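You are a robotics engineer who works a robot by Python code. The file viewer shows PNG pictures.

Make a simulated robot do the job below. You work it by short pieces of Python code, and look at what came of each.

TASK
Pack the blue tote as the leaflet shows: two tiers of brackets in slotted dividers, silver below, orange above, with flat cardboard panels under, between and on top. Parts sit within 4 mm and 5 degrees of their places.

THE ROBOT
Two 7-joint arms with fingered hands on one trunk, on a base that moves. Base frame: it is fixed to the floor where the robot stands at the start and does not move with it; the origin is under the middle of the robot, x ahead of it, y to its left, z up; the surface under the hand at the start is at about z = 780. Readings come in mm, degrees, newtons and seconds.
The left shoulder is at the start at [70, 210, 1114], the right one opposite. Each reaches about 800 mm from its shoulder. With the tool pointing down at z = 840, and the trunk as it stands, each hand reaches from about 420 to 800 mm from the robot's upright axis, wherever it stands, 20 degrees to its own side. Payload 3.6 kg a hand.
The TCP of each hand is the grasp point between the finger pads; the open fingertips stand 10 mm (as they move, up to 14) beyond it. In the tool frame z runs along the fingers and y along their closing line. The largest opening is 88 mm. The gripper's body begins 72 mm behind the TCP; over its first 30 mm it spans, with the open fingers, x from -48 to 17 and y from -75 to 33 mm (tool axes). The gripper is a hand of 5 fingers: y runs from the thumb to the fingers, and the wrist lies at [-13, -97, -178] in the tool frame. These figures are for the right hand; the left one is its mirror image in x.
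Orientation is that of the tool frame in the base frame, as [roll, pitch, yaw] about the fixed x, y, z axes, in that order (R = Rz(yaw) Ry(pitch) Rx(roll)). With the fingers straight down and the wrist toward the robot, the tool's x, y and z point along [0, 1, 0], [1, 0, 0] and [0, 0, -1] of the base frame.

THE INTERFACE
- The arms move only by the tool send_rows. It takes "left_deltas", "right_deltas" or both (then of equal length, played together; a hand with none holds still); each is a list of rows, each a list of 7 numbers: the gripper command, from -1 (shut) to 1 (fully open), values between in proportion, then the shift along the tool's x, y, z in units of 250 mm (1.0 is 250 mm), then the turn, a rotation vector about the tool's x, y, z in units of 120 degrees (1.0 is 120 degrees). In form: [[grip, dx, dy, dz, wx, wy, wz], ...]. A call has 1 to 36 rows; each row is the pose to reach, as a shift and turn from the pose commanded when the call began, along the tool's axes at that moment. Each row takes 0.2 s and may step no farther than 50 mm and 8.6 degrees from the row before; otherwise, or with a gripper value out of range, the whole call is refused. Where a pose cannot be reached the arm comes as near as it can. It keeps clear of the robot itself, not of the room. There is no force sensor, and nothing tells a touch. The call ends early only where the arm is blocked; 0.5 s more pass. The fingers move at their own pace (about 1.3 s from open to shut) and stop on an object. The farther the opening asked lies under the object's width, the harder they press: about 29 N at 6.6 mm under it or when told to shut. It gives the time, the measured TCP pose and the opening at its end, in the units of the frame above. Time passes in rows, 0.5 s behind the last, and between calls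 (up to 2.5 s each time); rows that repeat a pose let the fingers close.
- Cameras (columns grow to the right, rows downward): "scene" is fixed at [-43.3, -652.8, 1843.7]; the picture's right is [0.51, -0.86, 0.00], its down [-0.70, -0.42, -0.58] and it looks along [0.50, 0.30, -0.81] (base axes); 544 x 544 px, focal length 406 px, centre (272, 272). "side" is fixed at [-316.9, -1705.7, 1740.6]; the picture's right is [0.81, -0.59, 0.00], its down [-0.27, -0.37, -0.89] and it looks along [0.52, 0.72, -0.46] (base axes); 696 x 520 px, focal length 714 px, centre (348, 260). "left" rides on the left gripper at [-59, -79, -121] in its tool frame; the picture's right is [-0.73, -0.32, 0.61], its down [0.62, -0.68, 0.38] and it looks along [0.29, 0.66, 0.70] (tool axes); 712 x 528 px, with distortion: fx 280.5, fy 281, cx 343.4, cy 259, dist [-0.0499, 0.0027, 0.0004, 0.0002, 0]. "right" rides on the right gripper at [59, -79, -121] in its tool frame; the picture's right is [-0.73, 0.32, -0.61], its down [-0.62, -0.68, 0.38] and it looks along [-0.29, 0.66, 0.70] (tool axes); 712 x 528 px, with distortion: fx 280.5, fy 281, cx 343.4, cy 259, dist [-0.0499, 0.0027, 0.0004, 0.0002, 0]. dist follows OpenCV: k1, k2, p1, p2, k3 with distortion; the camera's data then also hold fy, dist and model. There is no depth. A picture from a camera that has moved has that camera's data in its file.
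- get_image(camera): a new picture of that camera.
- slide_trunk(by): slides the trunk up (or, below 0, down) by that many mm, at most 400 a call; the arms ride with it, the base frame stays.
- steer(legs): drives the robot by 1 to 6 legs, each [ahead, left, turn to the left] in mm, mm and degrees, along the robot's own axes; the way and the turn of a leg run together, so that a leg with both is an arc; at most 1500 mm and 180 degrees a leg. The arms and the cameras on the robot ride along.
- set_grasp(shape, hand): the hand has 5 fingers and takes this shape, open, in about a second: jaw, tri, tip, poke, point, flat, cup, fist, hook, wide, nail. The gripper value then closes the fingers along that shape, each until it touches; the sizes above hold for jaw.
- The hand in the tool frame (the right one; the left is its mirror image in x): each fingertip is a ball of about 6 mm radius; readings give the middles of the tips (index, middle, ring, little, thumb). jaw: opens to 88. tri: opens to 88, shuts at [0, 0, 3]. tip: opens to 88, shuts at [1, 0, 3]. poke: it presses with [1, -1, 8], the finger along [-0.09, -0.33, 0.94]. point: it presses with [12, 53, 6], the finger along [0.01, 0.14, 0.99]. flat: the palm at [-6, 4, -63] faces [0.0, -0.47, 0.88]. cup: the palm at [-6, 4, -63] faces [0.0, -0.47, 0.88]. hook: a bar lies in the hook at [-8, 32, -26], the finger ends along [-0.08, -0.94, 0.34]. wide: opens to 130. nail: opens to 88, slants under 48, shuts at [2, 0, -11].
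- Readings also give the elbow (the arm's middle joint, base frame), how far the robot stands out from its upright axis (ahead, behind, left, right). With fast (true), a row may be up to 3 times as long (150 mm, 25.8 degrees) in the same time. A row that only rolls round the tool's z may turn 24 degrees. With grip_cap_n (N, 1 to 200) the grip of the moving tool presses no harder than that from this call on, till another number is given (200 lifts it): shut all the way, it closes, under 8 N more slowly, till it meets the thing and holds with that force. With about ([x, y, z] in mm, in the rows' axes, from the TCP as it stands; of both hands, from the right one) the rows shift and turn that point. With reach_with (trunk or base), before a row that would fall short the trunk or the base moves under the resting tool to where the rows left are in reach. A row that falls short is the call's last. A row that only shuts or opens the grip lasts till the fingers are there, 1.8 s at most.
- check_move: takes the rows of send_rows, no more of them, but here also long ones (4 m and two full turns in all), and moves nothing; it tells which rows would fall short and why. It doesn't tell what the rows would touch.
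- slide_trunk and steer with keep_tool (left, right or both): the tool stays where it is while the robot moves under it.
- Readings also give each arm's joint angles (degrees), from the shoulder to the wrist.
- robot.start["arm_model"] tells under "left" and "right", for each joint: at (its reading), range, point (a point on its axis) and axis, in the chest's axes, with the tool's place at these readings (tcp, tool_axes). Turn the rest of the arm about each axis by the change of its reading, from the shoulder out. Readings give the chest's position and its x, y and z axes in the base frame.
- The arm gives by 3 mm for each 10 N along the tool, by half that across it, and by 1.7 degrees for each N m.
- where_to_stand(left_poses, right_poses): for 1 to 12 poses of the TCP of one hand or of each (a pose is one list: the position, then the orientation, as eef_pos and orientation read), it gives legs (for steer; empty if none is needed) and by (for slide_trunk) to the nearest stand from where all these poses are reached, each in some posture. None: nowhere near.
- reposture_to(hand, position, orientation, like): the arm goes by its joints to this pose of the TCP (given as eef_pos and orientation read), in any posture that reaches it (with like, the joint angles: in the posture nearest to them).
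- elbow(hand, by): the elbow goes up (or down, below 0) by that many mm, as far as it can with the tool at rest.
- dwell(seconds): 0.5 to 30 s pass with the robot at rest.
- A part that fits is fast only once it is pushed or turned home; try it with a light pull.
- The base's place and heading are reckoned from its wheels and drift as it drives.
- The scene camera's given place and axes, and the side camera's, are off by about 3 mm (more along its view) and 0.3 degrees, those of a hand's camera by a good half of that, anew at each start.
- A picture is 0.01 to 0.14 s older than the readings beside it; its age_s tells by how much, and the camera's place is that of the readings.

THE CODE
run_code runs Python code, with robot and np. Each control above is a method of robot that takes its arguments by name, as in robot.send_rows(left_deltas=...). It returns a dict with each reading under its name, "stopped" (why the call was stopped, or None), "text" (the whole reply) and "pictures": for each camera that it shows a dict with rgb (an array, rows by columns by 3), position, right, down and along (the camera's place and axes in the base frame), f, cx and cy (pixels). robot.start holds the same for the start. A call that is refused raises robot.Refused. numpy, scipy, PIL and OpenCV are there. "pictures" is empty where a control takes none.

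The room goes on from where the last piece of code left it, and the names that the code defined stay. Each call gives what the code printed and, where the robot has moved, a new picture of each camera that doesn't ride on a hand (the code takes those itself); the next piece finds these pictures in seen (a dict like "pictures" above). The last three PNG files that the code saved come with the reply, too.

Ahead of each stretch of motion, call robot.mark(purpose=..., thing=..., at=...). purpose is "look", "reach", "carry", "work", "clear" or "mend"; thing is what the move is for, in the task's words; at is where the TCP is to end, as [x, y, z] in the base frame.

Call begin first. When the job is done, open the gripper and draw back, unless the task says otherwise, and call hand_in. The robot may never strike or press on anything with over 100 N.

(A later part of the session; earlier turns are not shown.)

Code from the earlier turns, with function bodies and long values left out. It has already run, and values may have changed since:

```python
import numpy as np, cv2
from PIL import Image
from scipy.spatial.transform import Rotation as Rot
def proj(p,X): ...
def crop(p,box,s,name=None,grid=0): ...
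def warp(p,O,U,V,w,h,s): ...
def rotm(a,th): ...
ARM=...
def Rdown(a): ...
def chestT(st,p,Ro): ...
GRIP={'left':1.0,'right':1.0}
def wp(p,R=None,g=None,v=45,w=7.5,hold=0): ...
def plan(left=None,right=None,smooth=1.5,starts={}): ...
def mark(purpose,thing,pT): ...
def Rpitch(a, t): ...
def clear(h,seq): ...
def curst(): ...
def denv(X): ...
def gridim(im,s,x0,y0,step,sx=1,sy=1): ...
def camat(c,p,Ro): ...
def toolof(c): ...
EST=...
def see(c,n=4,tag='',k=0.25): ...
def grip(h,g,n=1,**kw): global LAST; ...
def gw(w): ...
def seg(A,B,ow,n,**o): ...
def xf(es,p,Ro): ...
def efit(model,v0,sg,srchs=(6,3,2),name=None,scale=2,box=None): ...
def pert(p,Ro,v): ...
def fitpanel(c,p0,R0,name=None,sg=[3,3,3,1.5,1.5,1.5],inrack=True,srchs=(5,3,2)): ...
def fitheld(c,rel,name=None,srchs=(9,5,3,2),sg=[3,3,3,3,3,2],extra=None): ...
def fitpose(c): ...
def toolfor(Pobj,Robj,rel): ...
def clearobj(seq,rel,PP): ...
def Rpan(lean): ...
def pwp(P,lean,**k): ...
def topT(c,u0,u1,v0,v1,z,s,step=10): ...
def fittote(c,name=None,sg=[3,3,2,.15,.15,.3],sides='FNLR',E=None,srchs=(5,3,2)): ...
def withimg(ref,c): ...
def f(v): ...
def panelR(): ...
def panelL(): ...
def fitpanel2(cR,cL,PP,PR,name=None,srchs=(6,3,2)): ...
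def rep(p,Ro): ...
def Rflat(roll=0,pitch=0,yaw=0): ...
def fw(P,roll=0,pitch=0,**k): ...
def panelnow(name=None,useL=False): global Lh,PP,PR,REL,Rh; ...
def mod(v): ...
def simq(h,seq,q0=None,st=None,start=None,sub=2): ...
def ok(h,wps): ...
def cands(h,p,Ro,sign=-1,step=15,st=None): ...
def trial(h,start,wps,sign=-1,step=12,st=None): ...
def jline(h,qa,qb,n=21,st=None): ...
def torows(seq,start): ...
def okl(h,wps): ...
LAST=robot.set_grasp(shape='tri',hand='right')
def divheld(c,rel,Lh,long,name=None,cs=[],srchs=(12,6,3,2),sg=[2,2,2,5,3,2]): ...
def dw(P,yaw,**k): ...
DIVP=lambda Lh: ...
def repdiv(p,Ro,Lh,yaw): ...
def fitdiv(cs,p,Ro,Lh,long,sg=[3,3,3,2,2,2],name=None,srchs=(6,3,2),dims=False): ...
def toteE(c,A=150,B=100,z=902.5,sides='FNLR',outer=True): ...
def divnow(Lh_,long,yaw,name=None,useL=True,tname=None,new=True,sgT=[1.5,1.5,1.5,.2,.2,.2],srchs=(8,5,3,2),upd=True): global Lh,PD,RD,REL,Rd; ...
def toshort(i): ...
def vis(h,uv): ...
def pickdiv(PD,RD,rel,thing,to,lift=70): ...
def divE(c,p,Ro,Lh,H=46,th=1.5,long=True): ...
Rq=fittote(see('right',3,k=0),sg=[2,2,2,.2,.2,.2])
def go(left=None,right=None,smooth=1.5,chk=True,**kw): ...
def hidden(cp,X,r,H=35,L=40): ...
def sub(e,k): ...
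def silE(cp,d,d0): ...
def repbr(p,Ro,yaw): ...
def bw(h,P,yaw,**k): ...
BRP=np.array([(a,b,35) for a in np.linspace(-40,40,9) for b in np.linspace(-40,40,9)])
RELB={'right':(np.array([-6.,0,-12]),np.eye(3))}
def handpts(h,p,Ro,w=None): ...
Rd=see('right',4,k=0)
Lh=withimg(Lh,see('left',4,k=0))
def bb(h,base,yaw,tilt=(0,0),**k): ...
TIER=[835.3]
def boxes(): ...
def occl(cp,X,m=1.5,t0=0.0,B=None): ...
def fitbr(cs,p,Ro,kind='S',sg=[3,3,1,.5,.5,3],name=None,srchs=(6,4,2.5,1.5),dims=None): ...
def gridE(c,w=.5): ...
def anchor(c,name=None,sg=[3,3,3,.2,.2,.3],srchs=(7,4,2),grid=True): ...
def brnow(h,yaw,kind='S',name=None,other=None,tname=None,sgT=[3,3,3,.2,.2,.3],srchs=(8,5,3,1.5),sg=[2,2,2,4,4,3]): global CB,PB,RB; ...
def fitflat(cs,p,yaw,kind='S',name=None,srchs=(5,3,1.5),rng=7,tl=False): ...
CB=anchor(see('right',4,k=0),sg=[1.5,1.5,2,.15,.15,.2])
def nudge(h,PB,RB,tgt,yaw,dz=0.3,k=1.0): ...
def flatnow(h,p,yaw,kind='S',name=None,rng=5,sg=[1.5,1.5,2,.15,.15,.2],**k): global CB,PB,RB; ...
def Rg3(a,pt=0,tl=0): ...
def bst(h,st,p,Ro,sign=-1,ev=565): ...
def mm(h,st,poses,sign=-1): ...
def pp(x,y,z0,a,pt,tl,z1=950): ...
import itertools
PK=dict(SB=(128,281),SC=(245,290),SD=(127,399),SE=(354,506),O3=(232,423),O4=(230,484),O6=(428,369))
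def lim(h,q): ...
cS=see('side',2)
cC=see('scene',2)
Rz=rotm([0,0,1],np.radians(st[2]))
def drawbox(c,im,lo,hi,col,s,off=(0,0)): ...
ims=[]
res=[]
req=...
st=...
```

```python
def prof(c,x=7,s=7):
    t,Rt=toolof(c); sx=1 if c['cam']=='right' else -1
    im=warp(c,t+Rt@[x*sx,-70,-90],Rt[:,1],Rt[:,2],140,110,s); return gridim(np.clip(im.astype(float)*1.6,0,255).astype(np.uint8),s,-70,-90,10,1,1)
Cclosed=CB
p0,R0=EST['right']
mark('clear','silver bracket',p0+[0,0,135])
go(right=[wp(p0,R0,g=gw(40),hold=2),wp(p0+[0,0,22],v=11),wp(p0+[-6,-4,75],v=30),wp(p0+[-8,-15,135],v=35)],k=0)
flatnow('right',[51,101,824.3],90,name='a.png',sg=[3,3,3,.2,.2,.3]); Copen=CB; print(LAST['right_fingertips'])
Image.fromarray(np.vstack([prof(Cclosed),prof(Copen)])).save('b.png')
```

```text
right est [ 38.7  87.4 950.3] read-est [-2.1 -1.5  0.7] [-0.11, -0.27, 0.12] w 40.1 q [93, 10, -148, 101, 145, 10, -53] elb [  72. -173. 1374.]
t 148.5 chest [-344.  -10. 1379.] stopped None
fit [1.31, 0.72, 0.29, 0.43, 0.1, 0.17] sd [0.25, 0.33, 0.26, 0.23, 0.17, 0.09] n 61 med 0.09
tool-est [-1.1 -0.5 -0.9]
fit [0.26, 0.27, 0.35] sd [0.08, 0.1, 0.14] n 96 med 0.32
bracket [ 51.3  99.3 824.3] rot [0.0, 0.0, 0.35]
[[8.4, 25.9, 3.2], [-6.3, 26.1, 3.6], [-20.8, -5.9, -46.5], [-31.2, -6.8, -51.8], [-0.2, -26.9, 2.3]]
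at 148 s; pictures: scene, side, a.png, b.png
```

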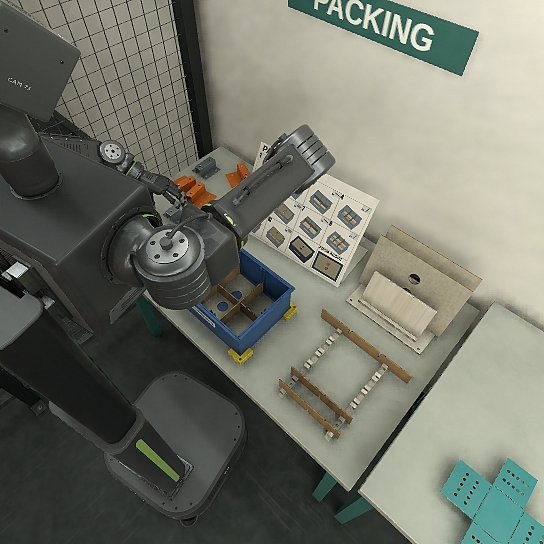

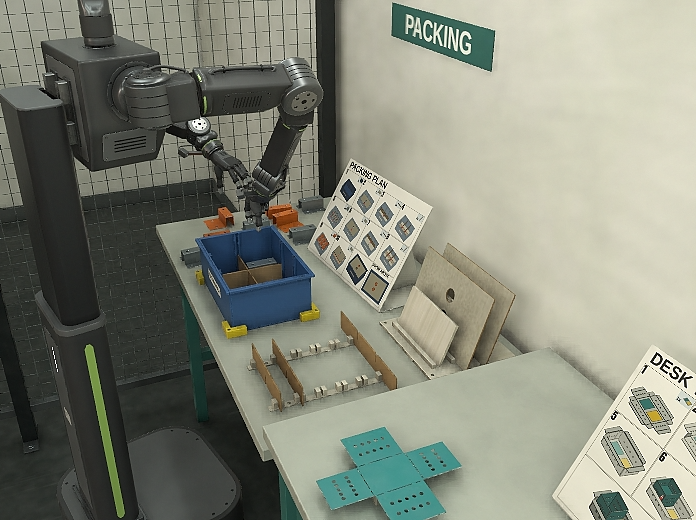

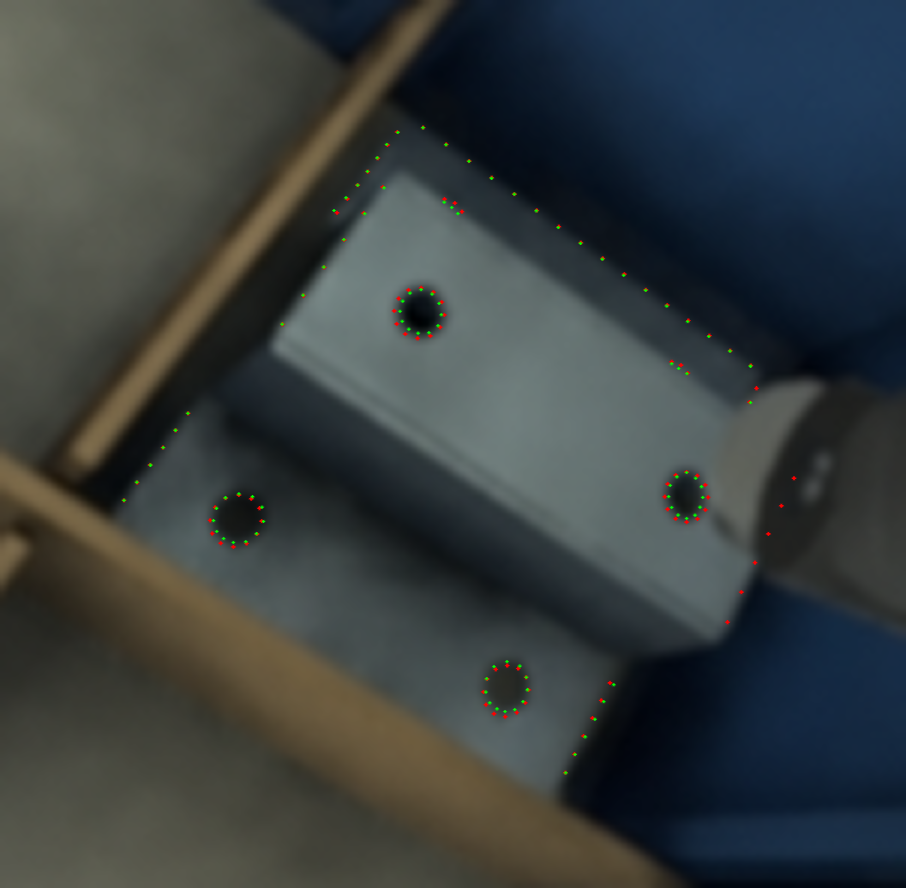

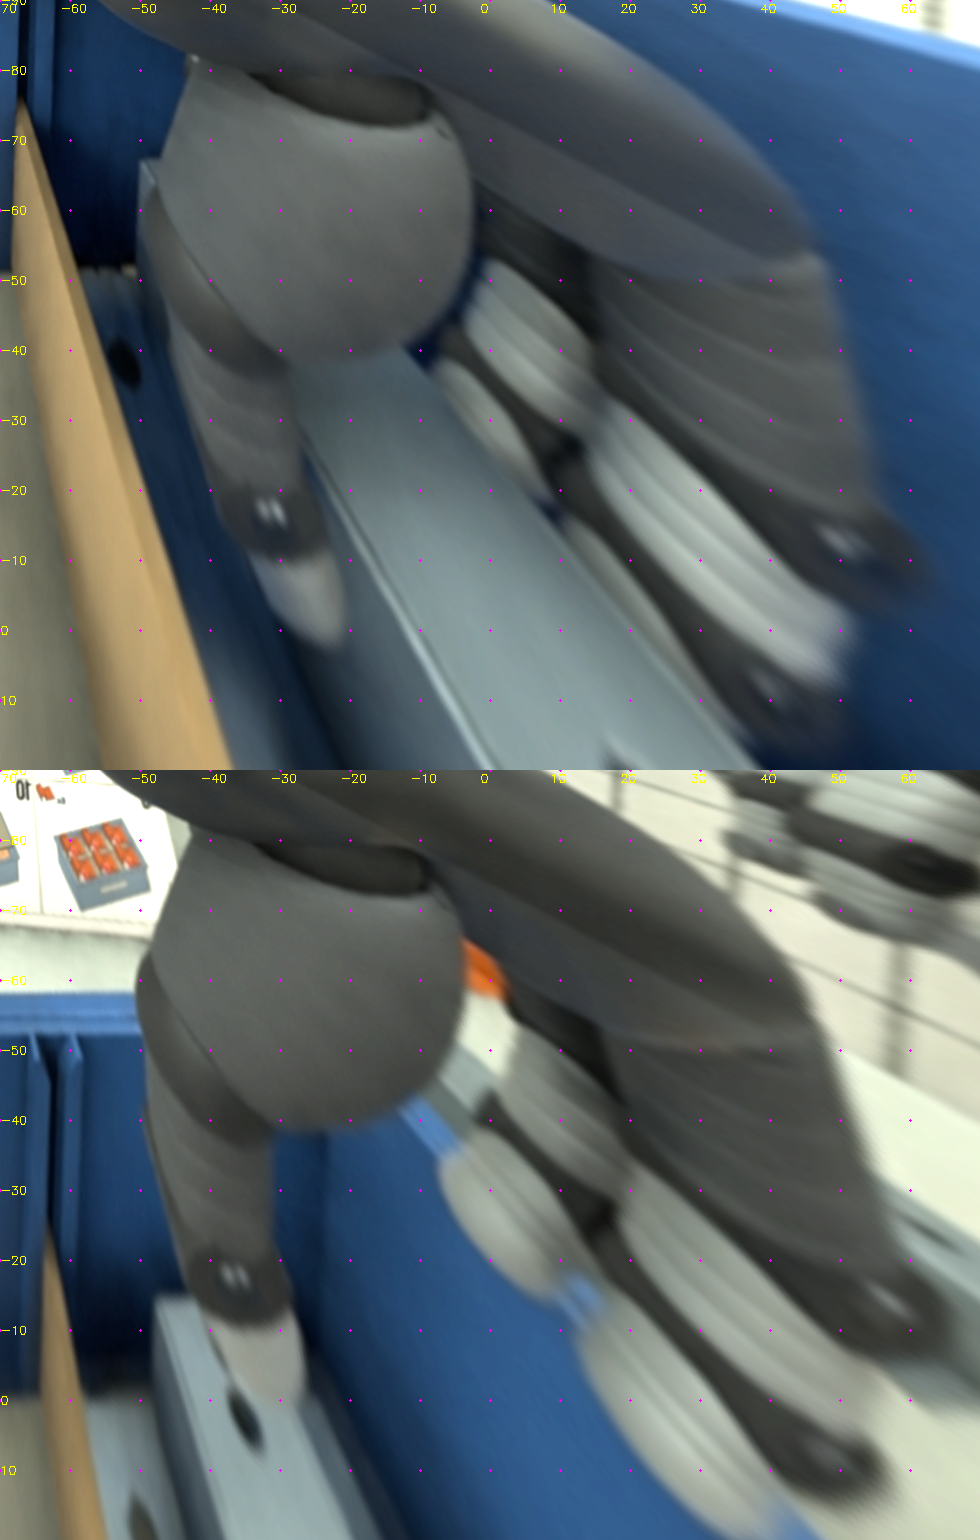

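```python
SB_=(-240,140,-25,1380)
def ride(p,Ro,sa,sb):
    pc,Rc=chestT(sa,p,Ro); Rz=rotm([0,0,1],np.radians(sb[2])); return Rz@pc+[sb[0],sb[1],sb[3]],Rz@Rc
TP=np.array([(a,b,z) for a in(-100,0,100) for b in(-150,0,150) for z in (902,)]+[(a,b,860) for a in(-51,51) for b in (-101,0,101)],float)
def viewq(h,p,Ro):
    c=camat(Rd if h=='right' else Lh,p,Ro); uv=proj(c,TP); return ''.join('#' if vis(h,u) and (X-c['position'])@c['along']>0 else '.' for u,X in zip(uv,TP))
for p,a,pt in (((60,-200,1010),80,15),((90,-190,1010),85,15),((110,-170,1020),90,15),((120,-200,1010),90,20)):
    pB,RBb=ride(np.array(p,float),Rpitch(a,pt),curst(),SB_)
    print(p,a,pt,viewq('right',np.array(p,float),Rpitch(a,pt)),np.round(pB),viewq('right',pB,RBb),ok('right',[wp([45,0,985],Rpitch(90,8)),wp(p,Rpitch(a,pt))]),clear('right',[(np.array(p,float),Rpitch(a,pt),1)])['leaf'])
RELB['left']=(np.array([0,0,-10.]),np.eye(3))
def relp(pt,depth=10,dx=0,tl=0):
    Rr=Rg3(0,pt,tl).T@Rdown(0); return (Rr@np.array([-dx,0,-depth])+[0,0,0],Rr)
rel=relp(-9); print(rel, toolfor(np.array([-93.5,275,816]),Rdown(-84),rel))
Rl=Rg3(-84,-9)
WL=[wp([-60,285,945],Rg3(-76,0),g=gw(60)),wp([-93.5,277,860],Rl,g=gw(46),v=25)]
WL2=[wp([-93.5,275,806],v=15),wp([-93.5,275,950]),wp([-51,101,950],Rg3(-90,-9)),wp([-51,101,814])]
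print(ok('left',WL+WL2)); s=simq('left',plan(left=WL+WL2)['left']); print([np.round(a[0]).astype(int).tolist() for a in s[::3]], max(a[2] for a in s),max(a[1][1] for a in s))
```

```text
(60, -200, 1010) 80 15 ############### [ -35. -257. 1011.] ############### ('every row is in reach', 9) (266, 0, 8)
(90, -190, 1010) 85 15 ############### [  -5. -267. 1011.] ############### ('every row is in reach', 8) (240, 0, 8)
(110, -170, 1020) 90 15 .############## [  23. -263. 1021.] ############### ('every row is in reach', 8) (227, 0, 8)
(120, -200, 1010) 90 20 .############## [  12. -293. 1011.] ############### ('every row is in reach', 9) (217, 0, 8)
(array([ 0. , -1.6, -9.9]), array([[ 1. ,  0. ,  0. ],
       [ 0. ,  1. ,  0.2],
       [ 0. , -0.2,  1. ]])) (array([-93.5, 275. , 806. ]), array([[ 1. ,  0.1, -0. ],
       [ 0.1, -1. ,  0.2],
       [ 0. , -0.2, -1. ]]))
('every row is in reach', 22)
[[35, 64, -68, 101, 113, -36, -73], [36, 67, -77, 107, 95, -40, -68], [33, 60, -83, 101, 82, -39, -66], [30, 54, -84, 92, 82, -36, -71], [36, 64, -82, 109, 79, -42, -60], [41, 56, -82, 119, 68, -53, -42], [40, 37, -85, 108, 60, -55, -35], [34, 30, -88, 88, 62, -44, -47]] 0.04320983775211448 497.4649872270538
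at 148 s; pictures: scene, side
```

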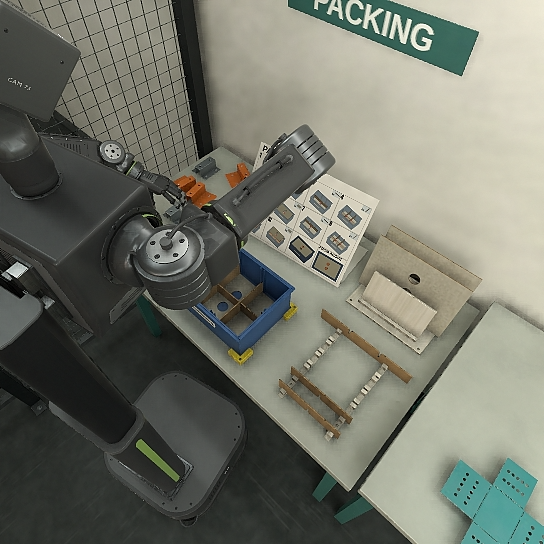

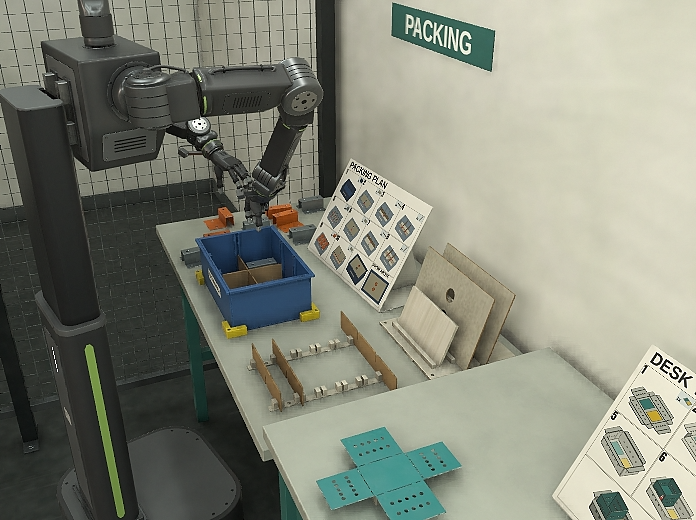

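```python
mark('reach','silver bracket',[-93.5,275,806])
LAST=robot.set_grasp(shape='tri',hand='left'); GRIP['left']=1
go(left=WL,right=[wp([45,0,985],Rpitch(90,8)),wp([90,-190,1010],Rpitch(85,15))])
CL=see('left',4); Rh=anchor(see('right',4,k=0),'b.png'); print(toolof(Rh)[0]-EST['right'][0]); EST['right']=toolof(Rh)
PB,RB=fitflat([CL],[-93.5,275,815.8],-84,name='a.png',tl=True); repbr(PB,RB,-90)
Image.fromarray(CL['rgb']).save('c.png')
```

```text
left est [-93.5 277.  860. ] read-est [-1.4 -0.1  0.8] [-0.39, -0.14, 0.4] w 45.0 q [31, 60, -81, 101, 81, -39, -66] elb [-287.  476. 1228.]
right est [  90. -190. 1010.] read-est [ 0.1 -1.2 -1.4] [0.48, -0.24, 0.1] w 40.1 q [68, 78, -108, 104, 149, -32, -101] elb [ -95. -474. 1338.]
t 152.3 chest [-345.  -13. 1378.] stopped None
fit [-1.27, 0.71, 0.61, -0.31, 0.37, 0.29] sd [0.1, 0.15, 0.11, 0.04, 0.1, 0.04] n 150 med 0.1
[-0.4 -1.7 -1.1]
fit [-0.04, 0.15, -0.23, -1.11] sd [0.09, 0.09, 0.1, 0.38] n 96 med 0.24
bracket [-91.5 274.2 814.7] rot [0.0, 0.0, 5.77]
at 152 s; pictures: scene, side, b.png, a.png, c.png
```

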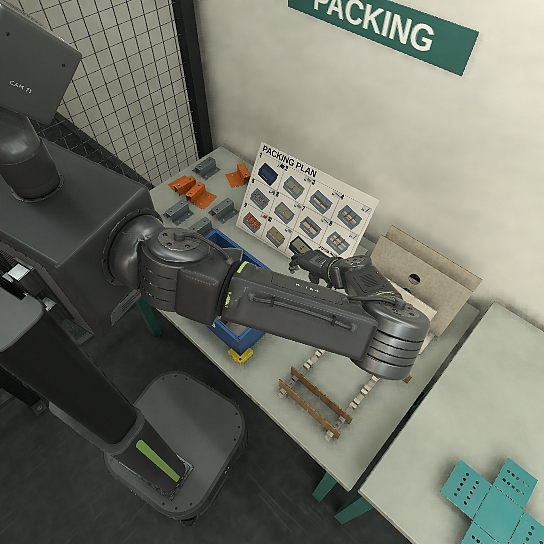

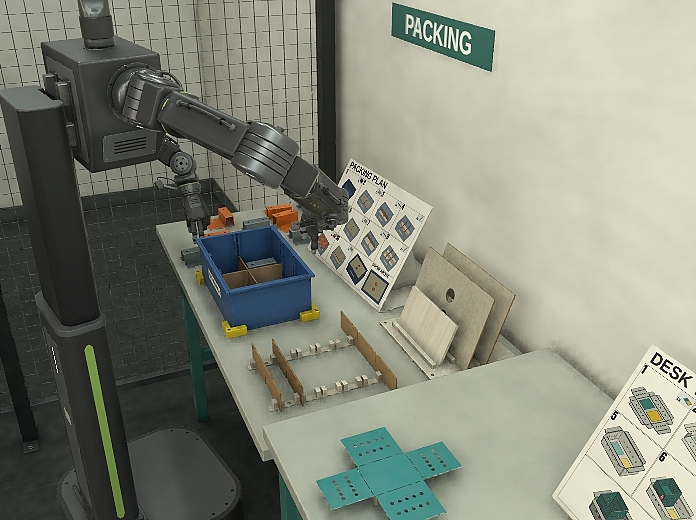

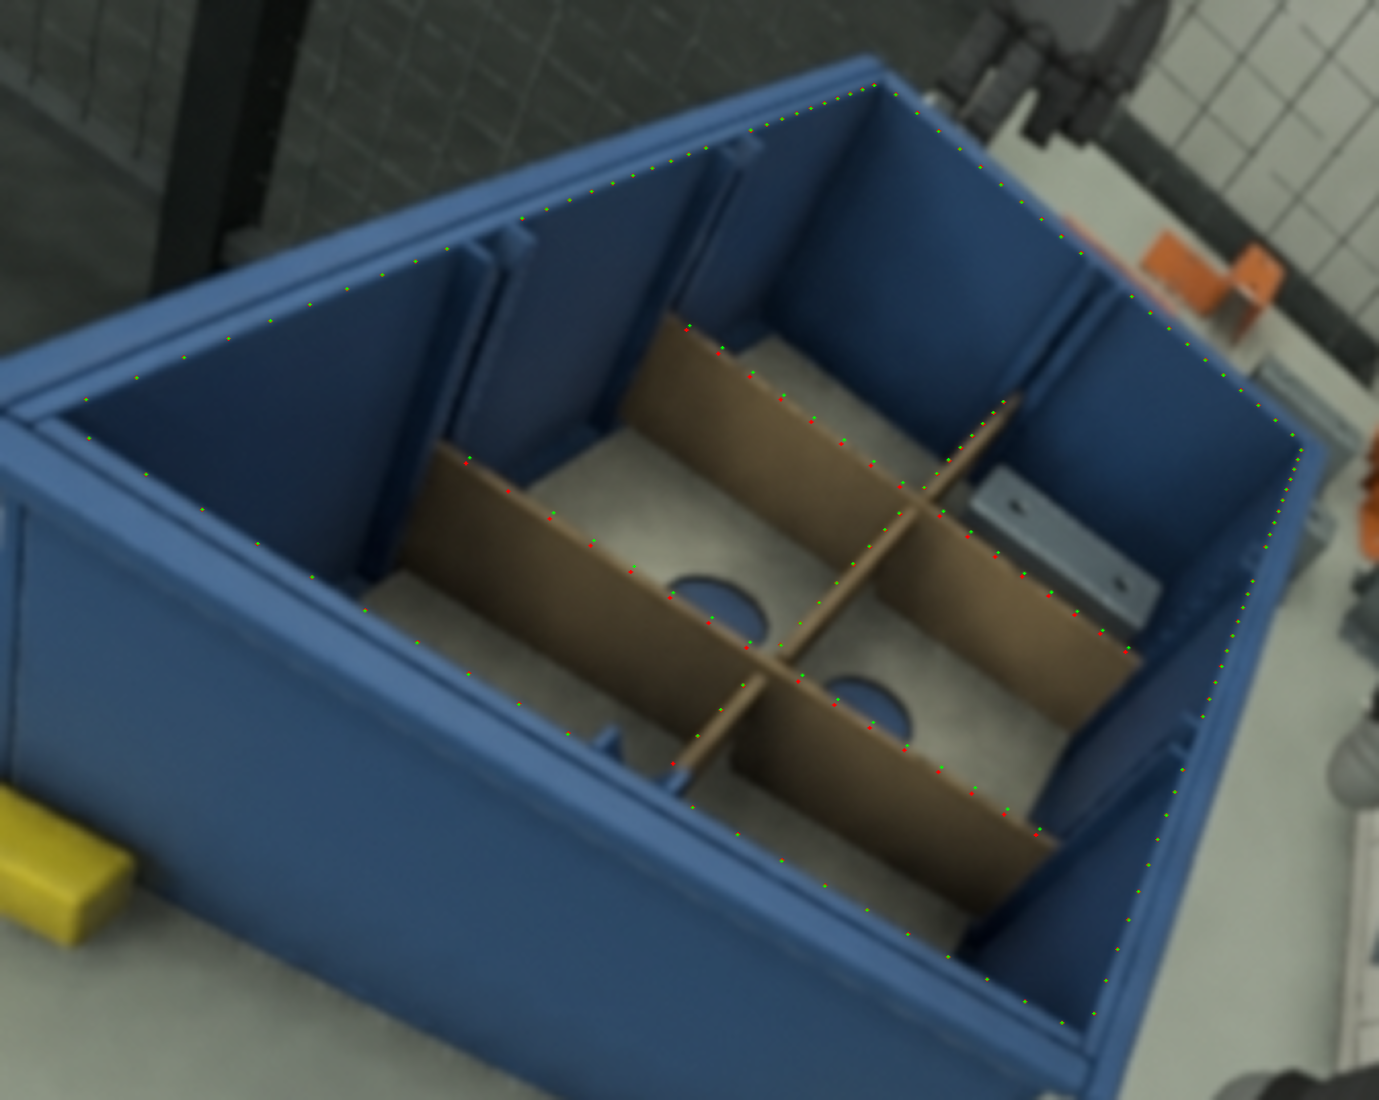

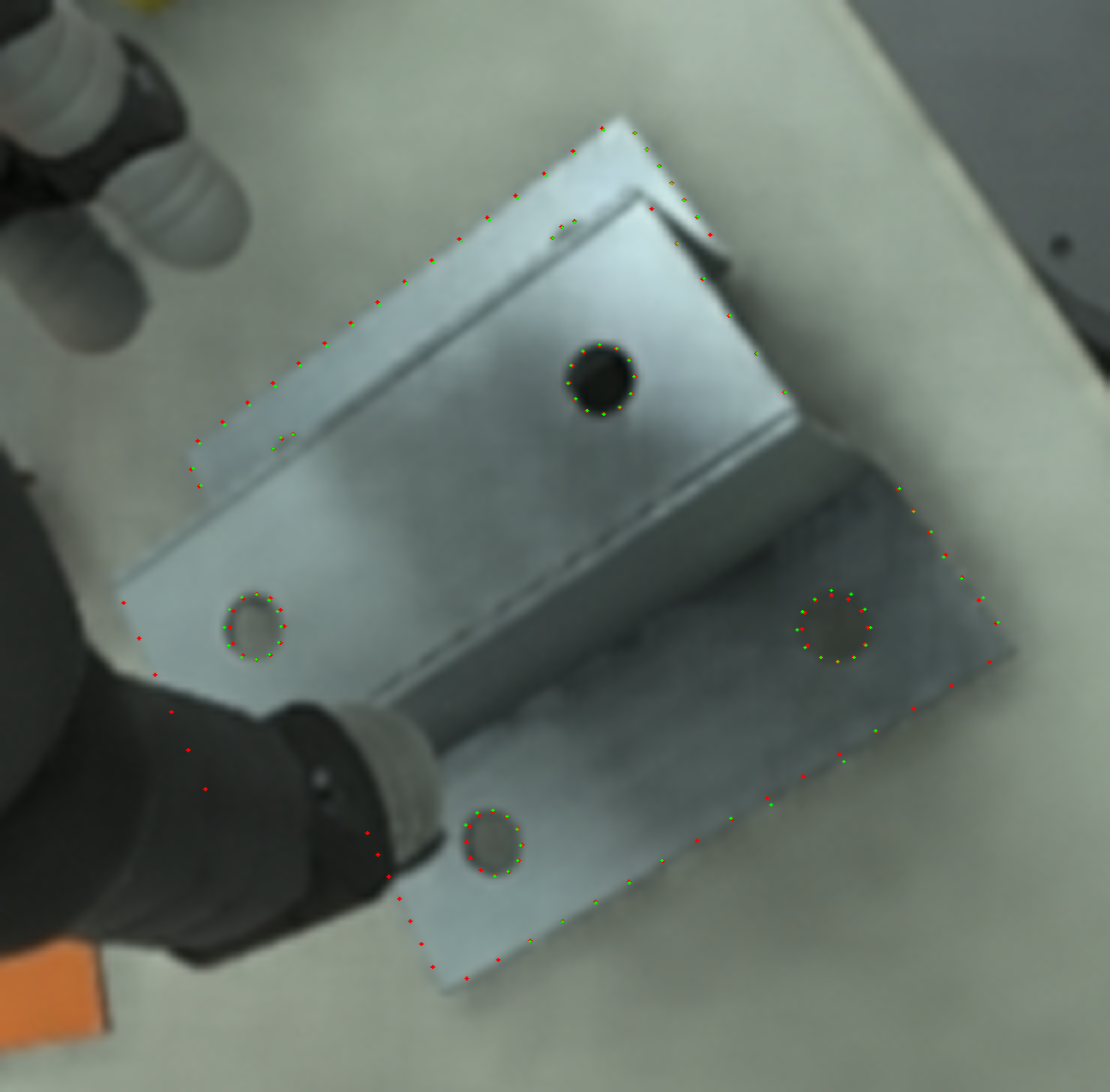

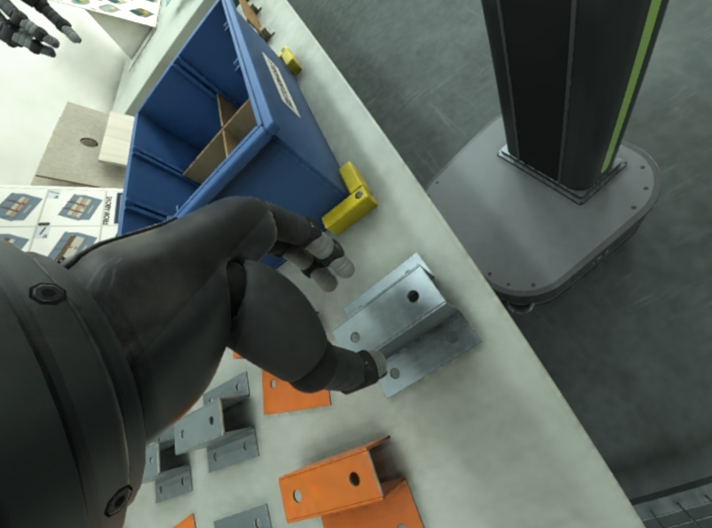

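```python
def gridz(c):
    E0=toteE(c,150,100,0); G=gridE(c,1.0)
    def mod(v):
        G2=[dict(e,X=e['X']+[0,0,v[6]]) for e in G]
        return [(c,xf(E0+G2,*pert(np.array([0,0,902.5]),np.eye(3),v)))]
    return efit(mod,[0]*7,[3,3,3,.5,.5,.5,3],srchs=(4,3,2))
for c in (Rh,Copen,Rq,Lh): gridz(c)
```

```text
fit [0.02, -0.12, -0.01, -0.04, 0.0, 0.01, 2.66] sd [0.09, 0.15, 0.1, 0.04, 0.08, 0.03, 0.18] n 152 med 0.08
fit [0.2, -0.35, -0.01, 0.09, 0.16, 0.0, 1.54] sd [0.22, 0.24, 0.23, 0.17, 0.17, 0.07, 0.71] n 62 med 0.07
fit [0.06, 0.81, -0.07, -0.09, 0.05, -0.03, 1.51] sd [0.12, 0.23, 0.08, 0.05, 0.11, 0.05, 0.31] n 102 med 0.14
fit [0.31, -0.58, 0.07, 0.11, -0.04, 0.08, 2.35] sd [0.07, 0.34, 0.2, 0.04, 0.09, 0.03, 0.19] n 128 med 0.11
at 152 s; pictures: none, as the robot has not moved
```

```python
TIER[0]=837.5
A1=anchor(Rh,sg=[2,2,2,.3,.3,.3],srchs=(4,3,2)); A2=anchor(Copen,sg=[2,2,2,.3,.3,.3],srchs=(4,3,2)); A3=anchor(Cclosed,sg=[2,2,2,.15,.15,.2],srchs=(5,3,2))
for cs in ([A2],[A3],[A1,A2,A3]):
    p,Ro=fitflat(cs,[51.3,100,825.3],90,rng=0,tl=True,srchs=(4,3,1.5),name='a.png'); repbr(p,Ro,90)
Rh=A1; print(toolof(Rh)[0]-EST['right'][0]); EST['right']=toolof(Rh)
```

```text
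fit [0.02, -0.04, -0.0, -0.02, 0.01, 0.0] sd [0.09, 0.14, 0.11, 0.04, 0.09, 0.03] n 152 med 0.06
fit [0.14, -0.37, 0.05, 0.06, 0.14, -0.02] sd [0.25, 0.27, 0.22, 0.18, 0.17, 0.09] n 62 med 0.07
fit [-0.15, -0.82, 0.2, -0.0, -0.02, 0.02] sd [0.14, 0.12, 0.37, 0.15, 0.08, 0.07] n 35 med 0.1
fit [0.32, 0.44, 0.52, -3.16] sd [0.11, 0.2, 0.14, 0.5] n 96 med 0.22
bracket [ 51.6 100.4 822.1] rot [0.0, 0.0, 0.52]
fit [0.53, 1.97, -0.18, -2.75] sd [0.1, 0.27, 0.16, 0.5] n 34 med 0.13
bracket [ 51.8 102.  822.5] rot [0.0, 0.0, -0.18]
fit [0.22, -0.1, 0.02, -0.89] sd [0.06, 0.19, 0.12, 0.27] n 157 med 0.34
bracket [ 51.5  99.9 824.4] rot [0.0, 0.0, 0.02]
[-0.1  0.  -0. ]
at 152 s; pictures: none, as the robot has not moved
```

```python
def face(c,v,s=6): return gridim(np.clip(warp(c,[-100,v,850],[1,0,0],[0,0,-1],200,72,s).astype(float)*1.7,0,255).astype(np.uint8),s,-100,850,10,1,-1)
A4=anchor(Rq,sg=[2,2,2,.3,.3,.3],srchs=(4,3,2)); A5=anchor(Lh,sg=[1,1,1,.2,.2,.2],srchs=(3,2))
Image.fromarray(np.vstack([face(A1,-52),face(A4,48),face(A5,-48)])).save('a.png')
```

```text
fit [0.06, 0.22, -0.01, -0.03, 0.05, -0.02] sd [0.13, 0.13, 0.08, 0.04, 0.12, 0.04] n 104 med 0.1
fit [0.31, -0.65, 0.04, 0.1, 0.01, 0.07] sd [0.07, 0.33, 0.19, 0.04, 0.09, 0.04] n 128 med 0.08
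at 152 s; pictures: a.png
```

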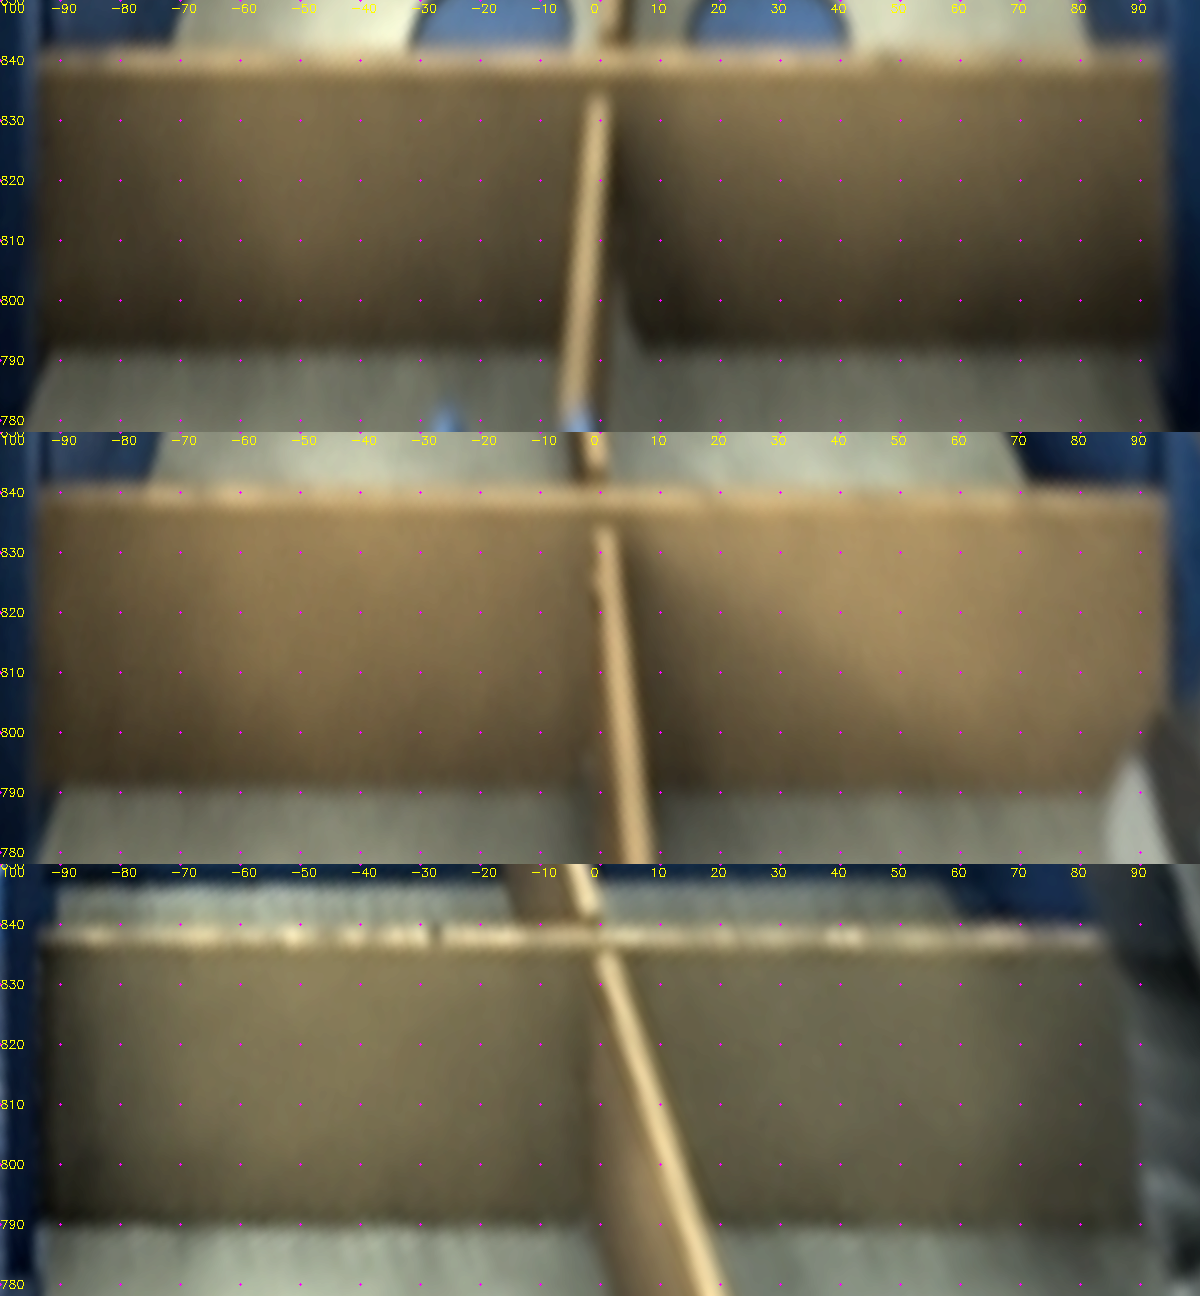

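```python
TIER[0]=837.; FLOOR=790.5; HB=34.3
def bb(h,base,yaw,tilt=(0,0),**k):
    Ro=Rot.from_rotvec(np.radians([tilt[0],tilt[1],0])).as_matrix()@Rdown(yaw)
    return wp(*toolfor(np.array(base,float)-Ro@[0,0,HB],Ro,RELB[h]),**k)
def pickbr(h,PB,RB,rel,w=42,cap=12,to=None,thing='silver bracket'):
    pg,Rg=toolfor(PB,RB,rel); RELB[h]=rel
    go(**{h:[wp(pg+[0,0,26],Rg,g=gw(w),v=14),wp(pg,v=10)]},k=0,quiet=True)
    grip(h,-1,grip_cap_n=cap)
    if to is not None: mark('carry',thing,to)
    return pg,Rg
PB,RB=np.array([-91.5,274.2,815.]),Rdown(-84.2)
RELB['left']=relp(-9,10,0); pg,Rg=toolfor(PB,RB,RELB['left'])
Wc=[wp(pg+[0,0,20],Rg,v=12),wp(pg+[2,-8,95],v=32),bb('left',(-72,205,932),-88),bb('left',(-52,108,915),-90,v=30),bb('left',(-51,101,890),-90,v=20),bb('left',(-51,101,848),-90,v=18)]
Wd=[bb('left',(-51,101,FLOOR),-90,v=12)]
pl=plan(left=Wc+Wd,starts={'left':(pg,Rg)})['left']; print(clear('left',pl),clearobj(pl[2:],RELB['left'],BRP)); print([round(denv(p+(RELB['left'][0]+BRP@RELB['left'][1].T)@Ro.T)['tote'].min()) for p,Ro,g in pl])
print(ok('left',[wp(pg,Rg)]+Wc+Wd))
```

```text
{'leaf': (255, 19, 8), 'table': (13, 0, 4), 'fence': (259, 1, 14), 'wall': (490, 11, 14), 'tote': (2, 19, 12), 'div': (290, 19, 7), 'tab2': (635, 19, 7)} {'leaf': (247, 17), 'table': (8, 17), 'fence': (334, 0), 'wall': (511, 9), 'tote': (4, 8), 'div': (296, 12), 'tab2': (641, 11)}
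[71, 71, 69, 66, 56, 31, 20, 22, 17, 12, 4, 8, 9, 9, 9, 9, 9, 9, 9, 9]
('every row is in reach', 21)
at 152 s; pictures: scene, side
```

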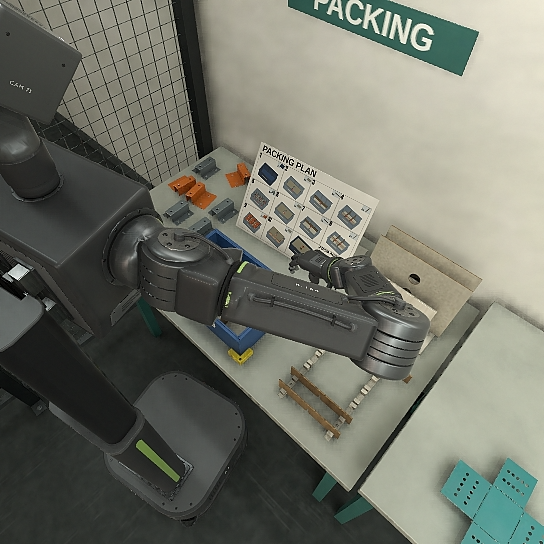

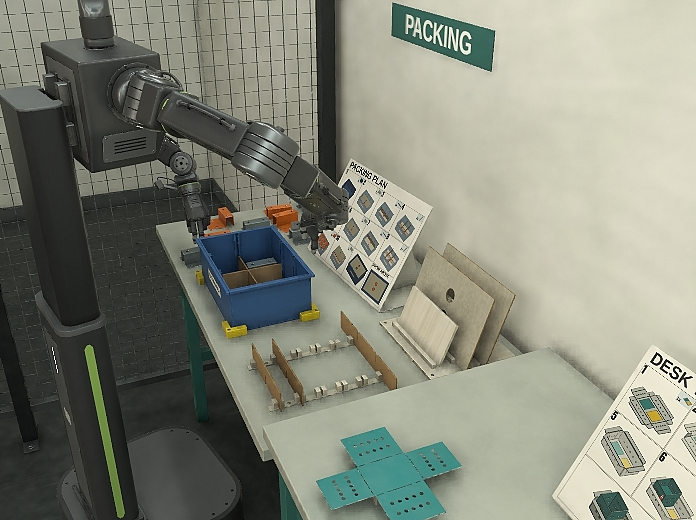

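```python
pickbr('left',PB,RB,RELB['left'],to=bb('left',(-51,101,FLOOR),-90)['p'])
Wc=[wp(pg+[0,0,20],Rg,v=12),wp(pg+[2,-6,105],v=32),bb('left',(-72,205,938),-88),bb('left',(-52,106,930),-90,v=30),bb('left',(-51,100,913),-90,v=14)]
go(left=Wc)
Rh=withimg(Rh,see('right',4,k=0))
brnow('left',-90,name='a.png',tname='b.png'); crop(Rh,(0,60,330,330),4,'c.png');
```

```text
left est [-91.5 274.2 805. ] read-est [ 1.5 -0.9  0.8] [-0.19, -0.12, 0.3] w 27.9 q [28, 53, -81, 89, 84, -36, -74] elb [-271.  450. 1198.]
t 155.4 chest [-345.  -13. 1378.] stopped None
[[-6.8, 19.2, 3.7], [6.6, 19.2, 3.1], [21.6, -5.6, -49.5], [29.8, -7.0, -52.9], [0.4, -20.4, 3.0]]
left est [-51.  100.  937.3] read-est [ 2.4 -3.   1. ] [-0.2, -0.1, 0.4] w 26.8 q [41, 39, -82, 112, 60, -58, -33] elb [-194.  410. 1184.]
t 158.5 chest [-344.  -13. 1379.] stopped None
fit [-0.14, 2.46, -0.03, 0.16, -0.05, 0.05] sd [0.08, 0.07, 0.13, 0.06, 0.11, 0.04] n 88 med 0.06
tool-est [ 0.3 -2.3 -0.2]
fit [-2.41, 0.26, 0.54, 2.92, -1.1, 0.24] sd [0.07, 0.1, 0.19, 0.13, 0.12, 0.09] n 74 med 0.2
in tool [ -2.4  -1.9 -10.4] [-6.1  1.1 -0.3]
bracket [-52.6  97.2 947.9] rot [2.71, -1.08, 0.29]
base [-51.9  98.9 912.9]
at 159 s; pictures: scene, side, b.png, a.png, c.png
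```

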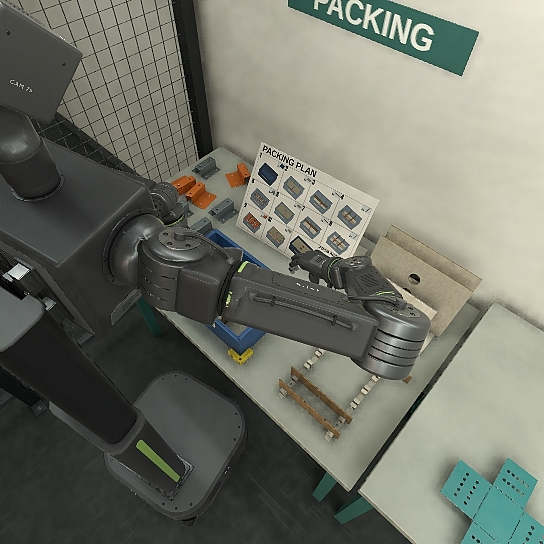

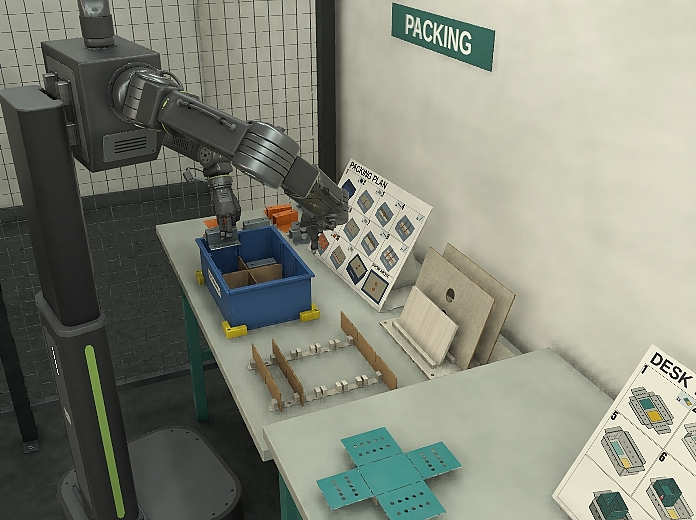

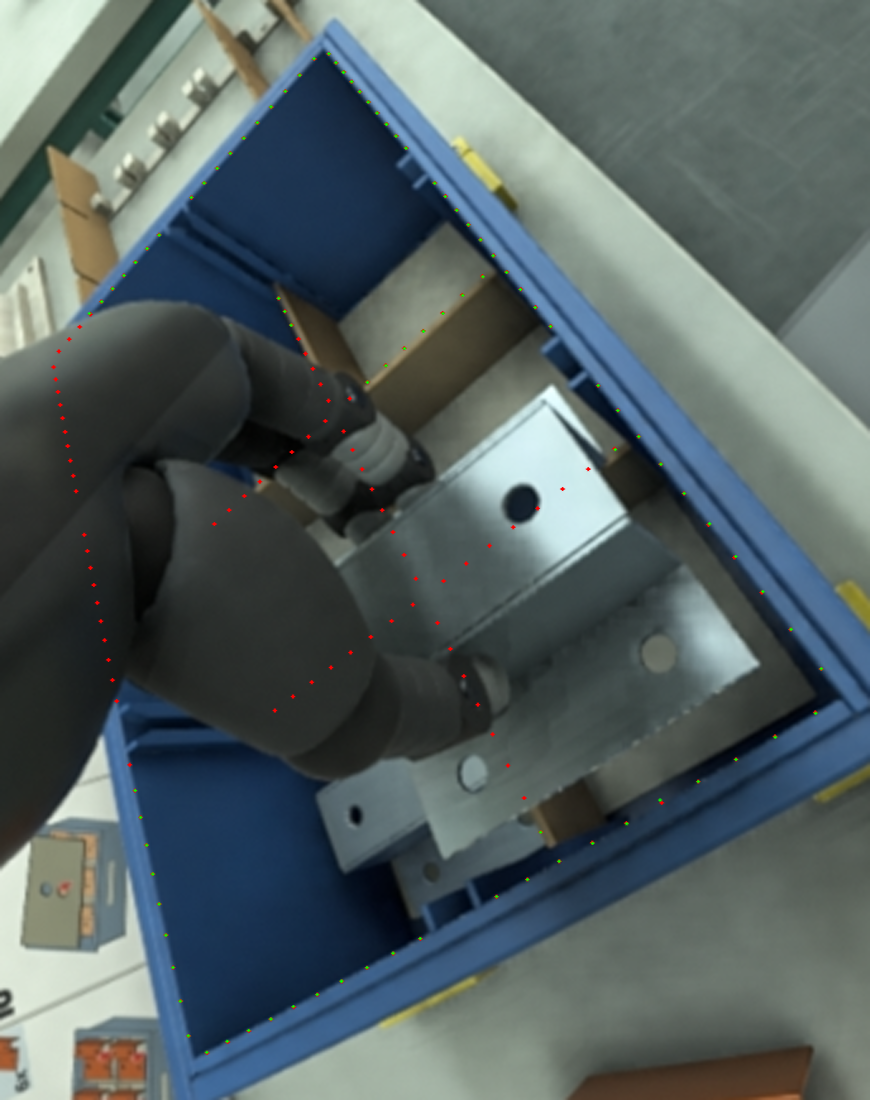

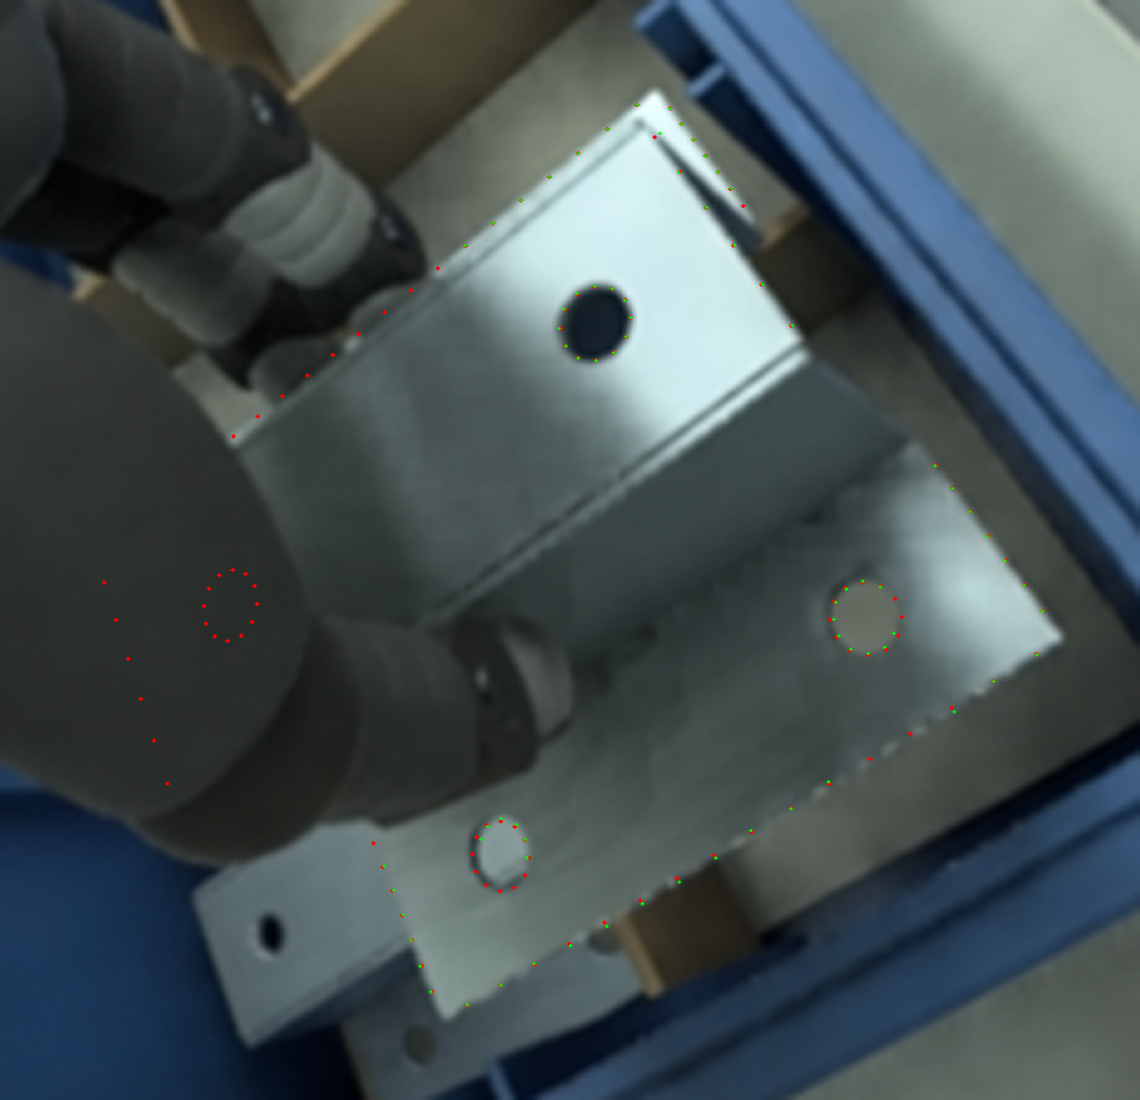

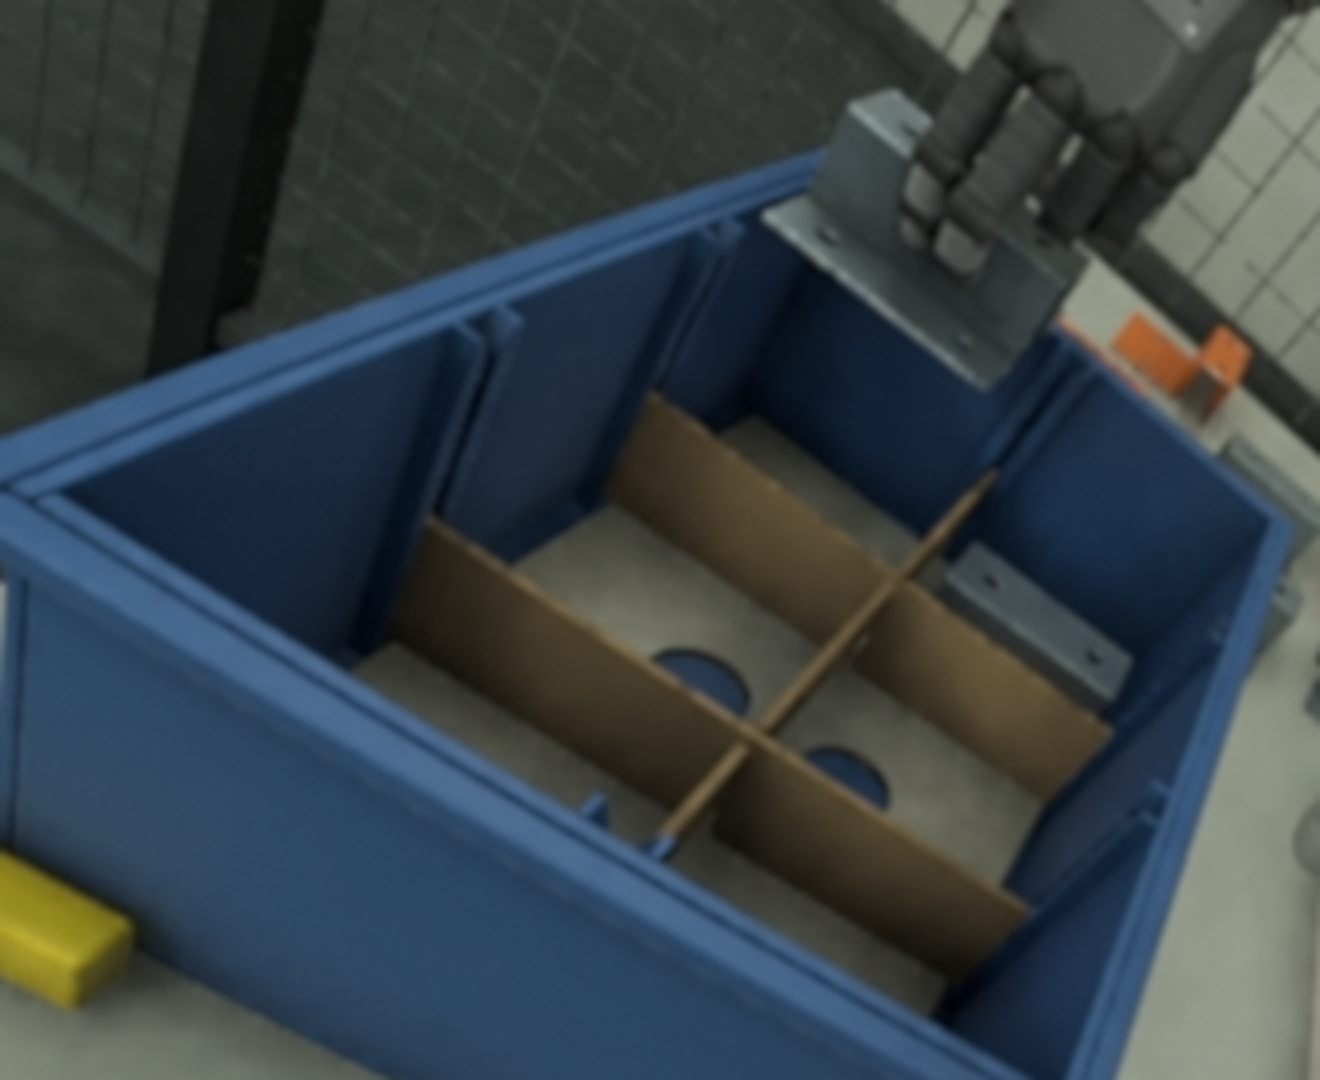

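```python
tl=(2,0)
W=[bb('left',(-50.7,100.5,907),-90,tl,v=5,w=1.5),bb('left',(-50.7,100.7,806),-90,tl,v=17),bb('left',(-50.7,100.7,FLOOR+1.5),-90,tl,v=6)]
pl=plan(left=W)['left']; print(clear('left',pl))
go(left=W,k=0)
Rh=withimg(Rh,see('right',4,k=0))
brnow('left',-90,name='a.png',tname='b.png',sgT=[1.5,1.5,2.5,.15,.15,.2],srchs=(5,3,1.5),sg=[1,1,1,2,2,2]); crop(Rh,(60,0,400,280),4,'c.png');
```

```text
{'leaf': (252, 11, 8), 'table': (20, 11, 4), 'fence': (432, 11, 14), 'wall': (484, 11, 14), 'tote': (2, 11, 12), 'div': (289, 11, 7), 'tab2': (633, 8, 7)}
left est [-48.5  99.1 815.7] read-est [ 2.5  3.4 -0.4] [-0.18, -0.31, 0.03] w 26.7 q [33, 30, -85, 87, 65, -44, -52] elb [-202.  368. 1148.]
t 161.4 chest [-344.  -13. 1379.] stopped None
fit [-0.51, 0.9, 0.02, 0.01, 0.38, 0.2] sd [0.07, 0.17, 0.3, 0.12, 0.09, 0.04] n 66 med 0.12
tool-est [ 1.4 -0.7 -0.4]
fit [0.47, 1.47, 1.36, 1.71, -0.3, -1.54] sd [0.17, 0.45, 0.87, 0.22, 1.12, 0.44] n 24 med 0.12
in tool [ -2.   -3.6 -11.5] [-4.4  1.5  1.2]
bracket [-48.9 100.2 827.3] rot [3.7, -0.71, -1.73]
base [-48.4 102.5 792.3]
at 161 s; pictures: scene, side, b.png, a.png, c.png
```

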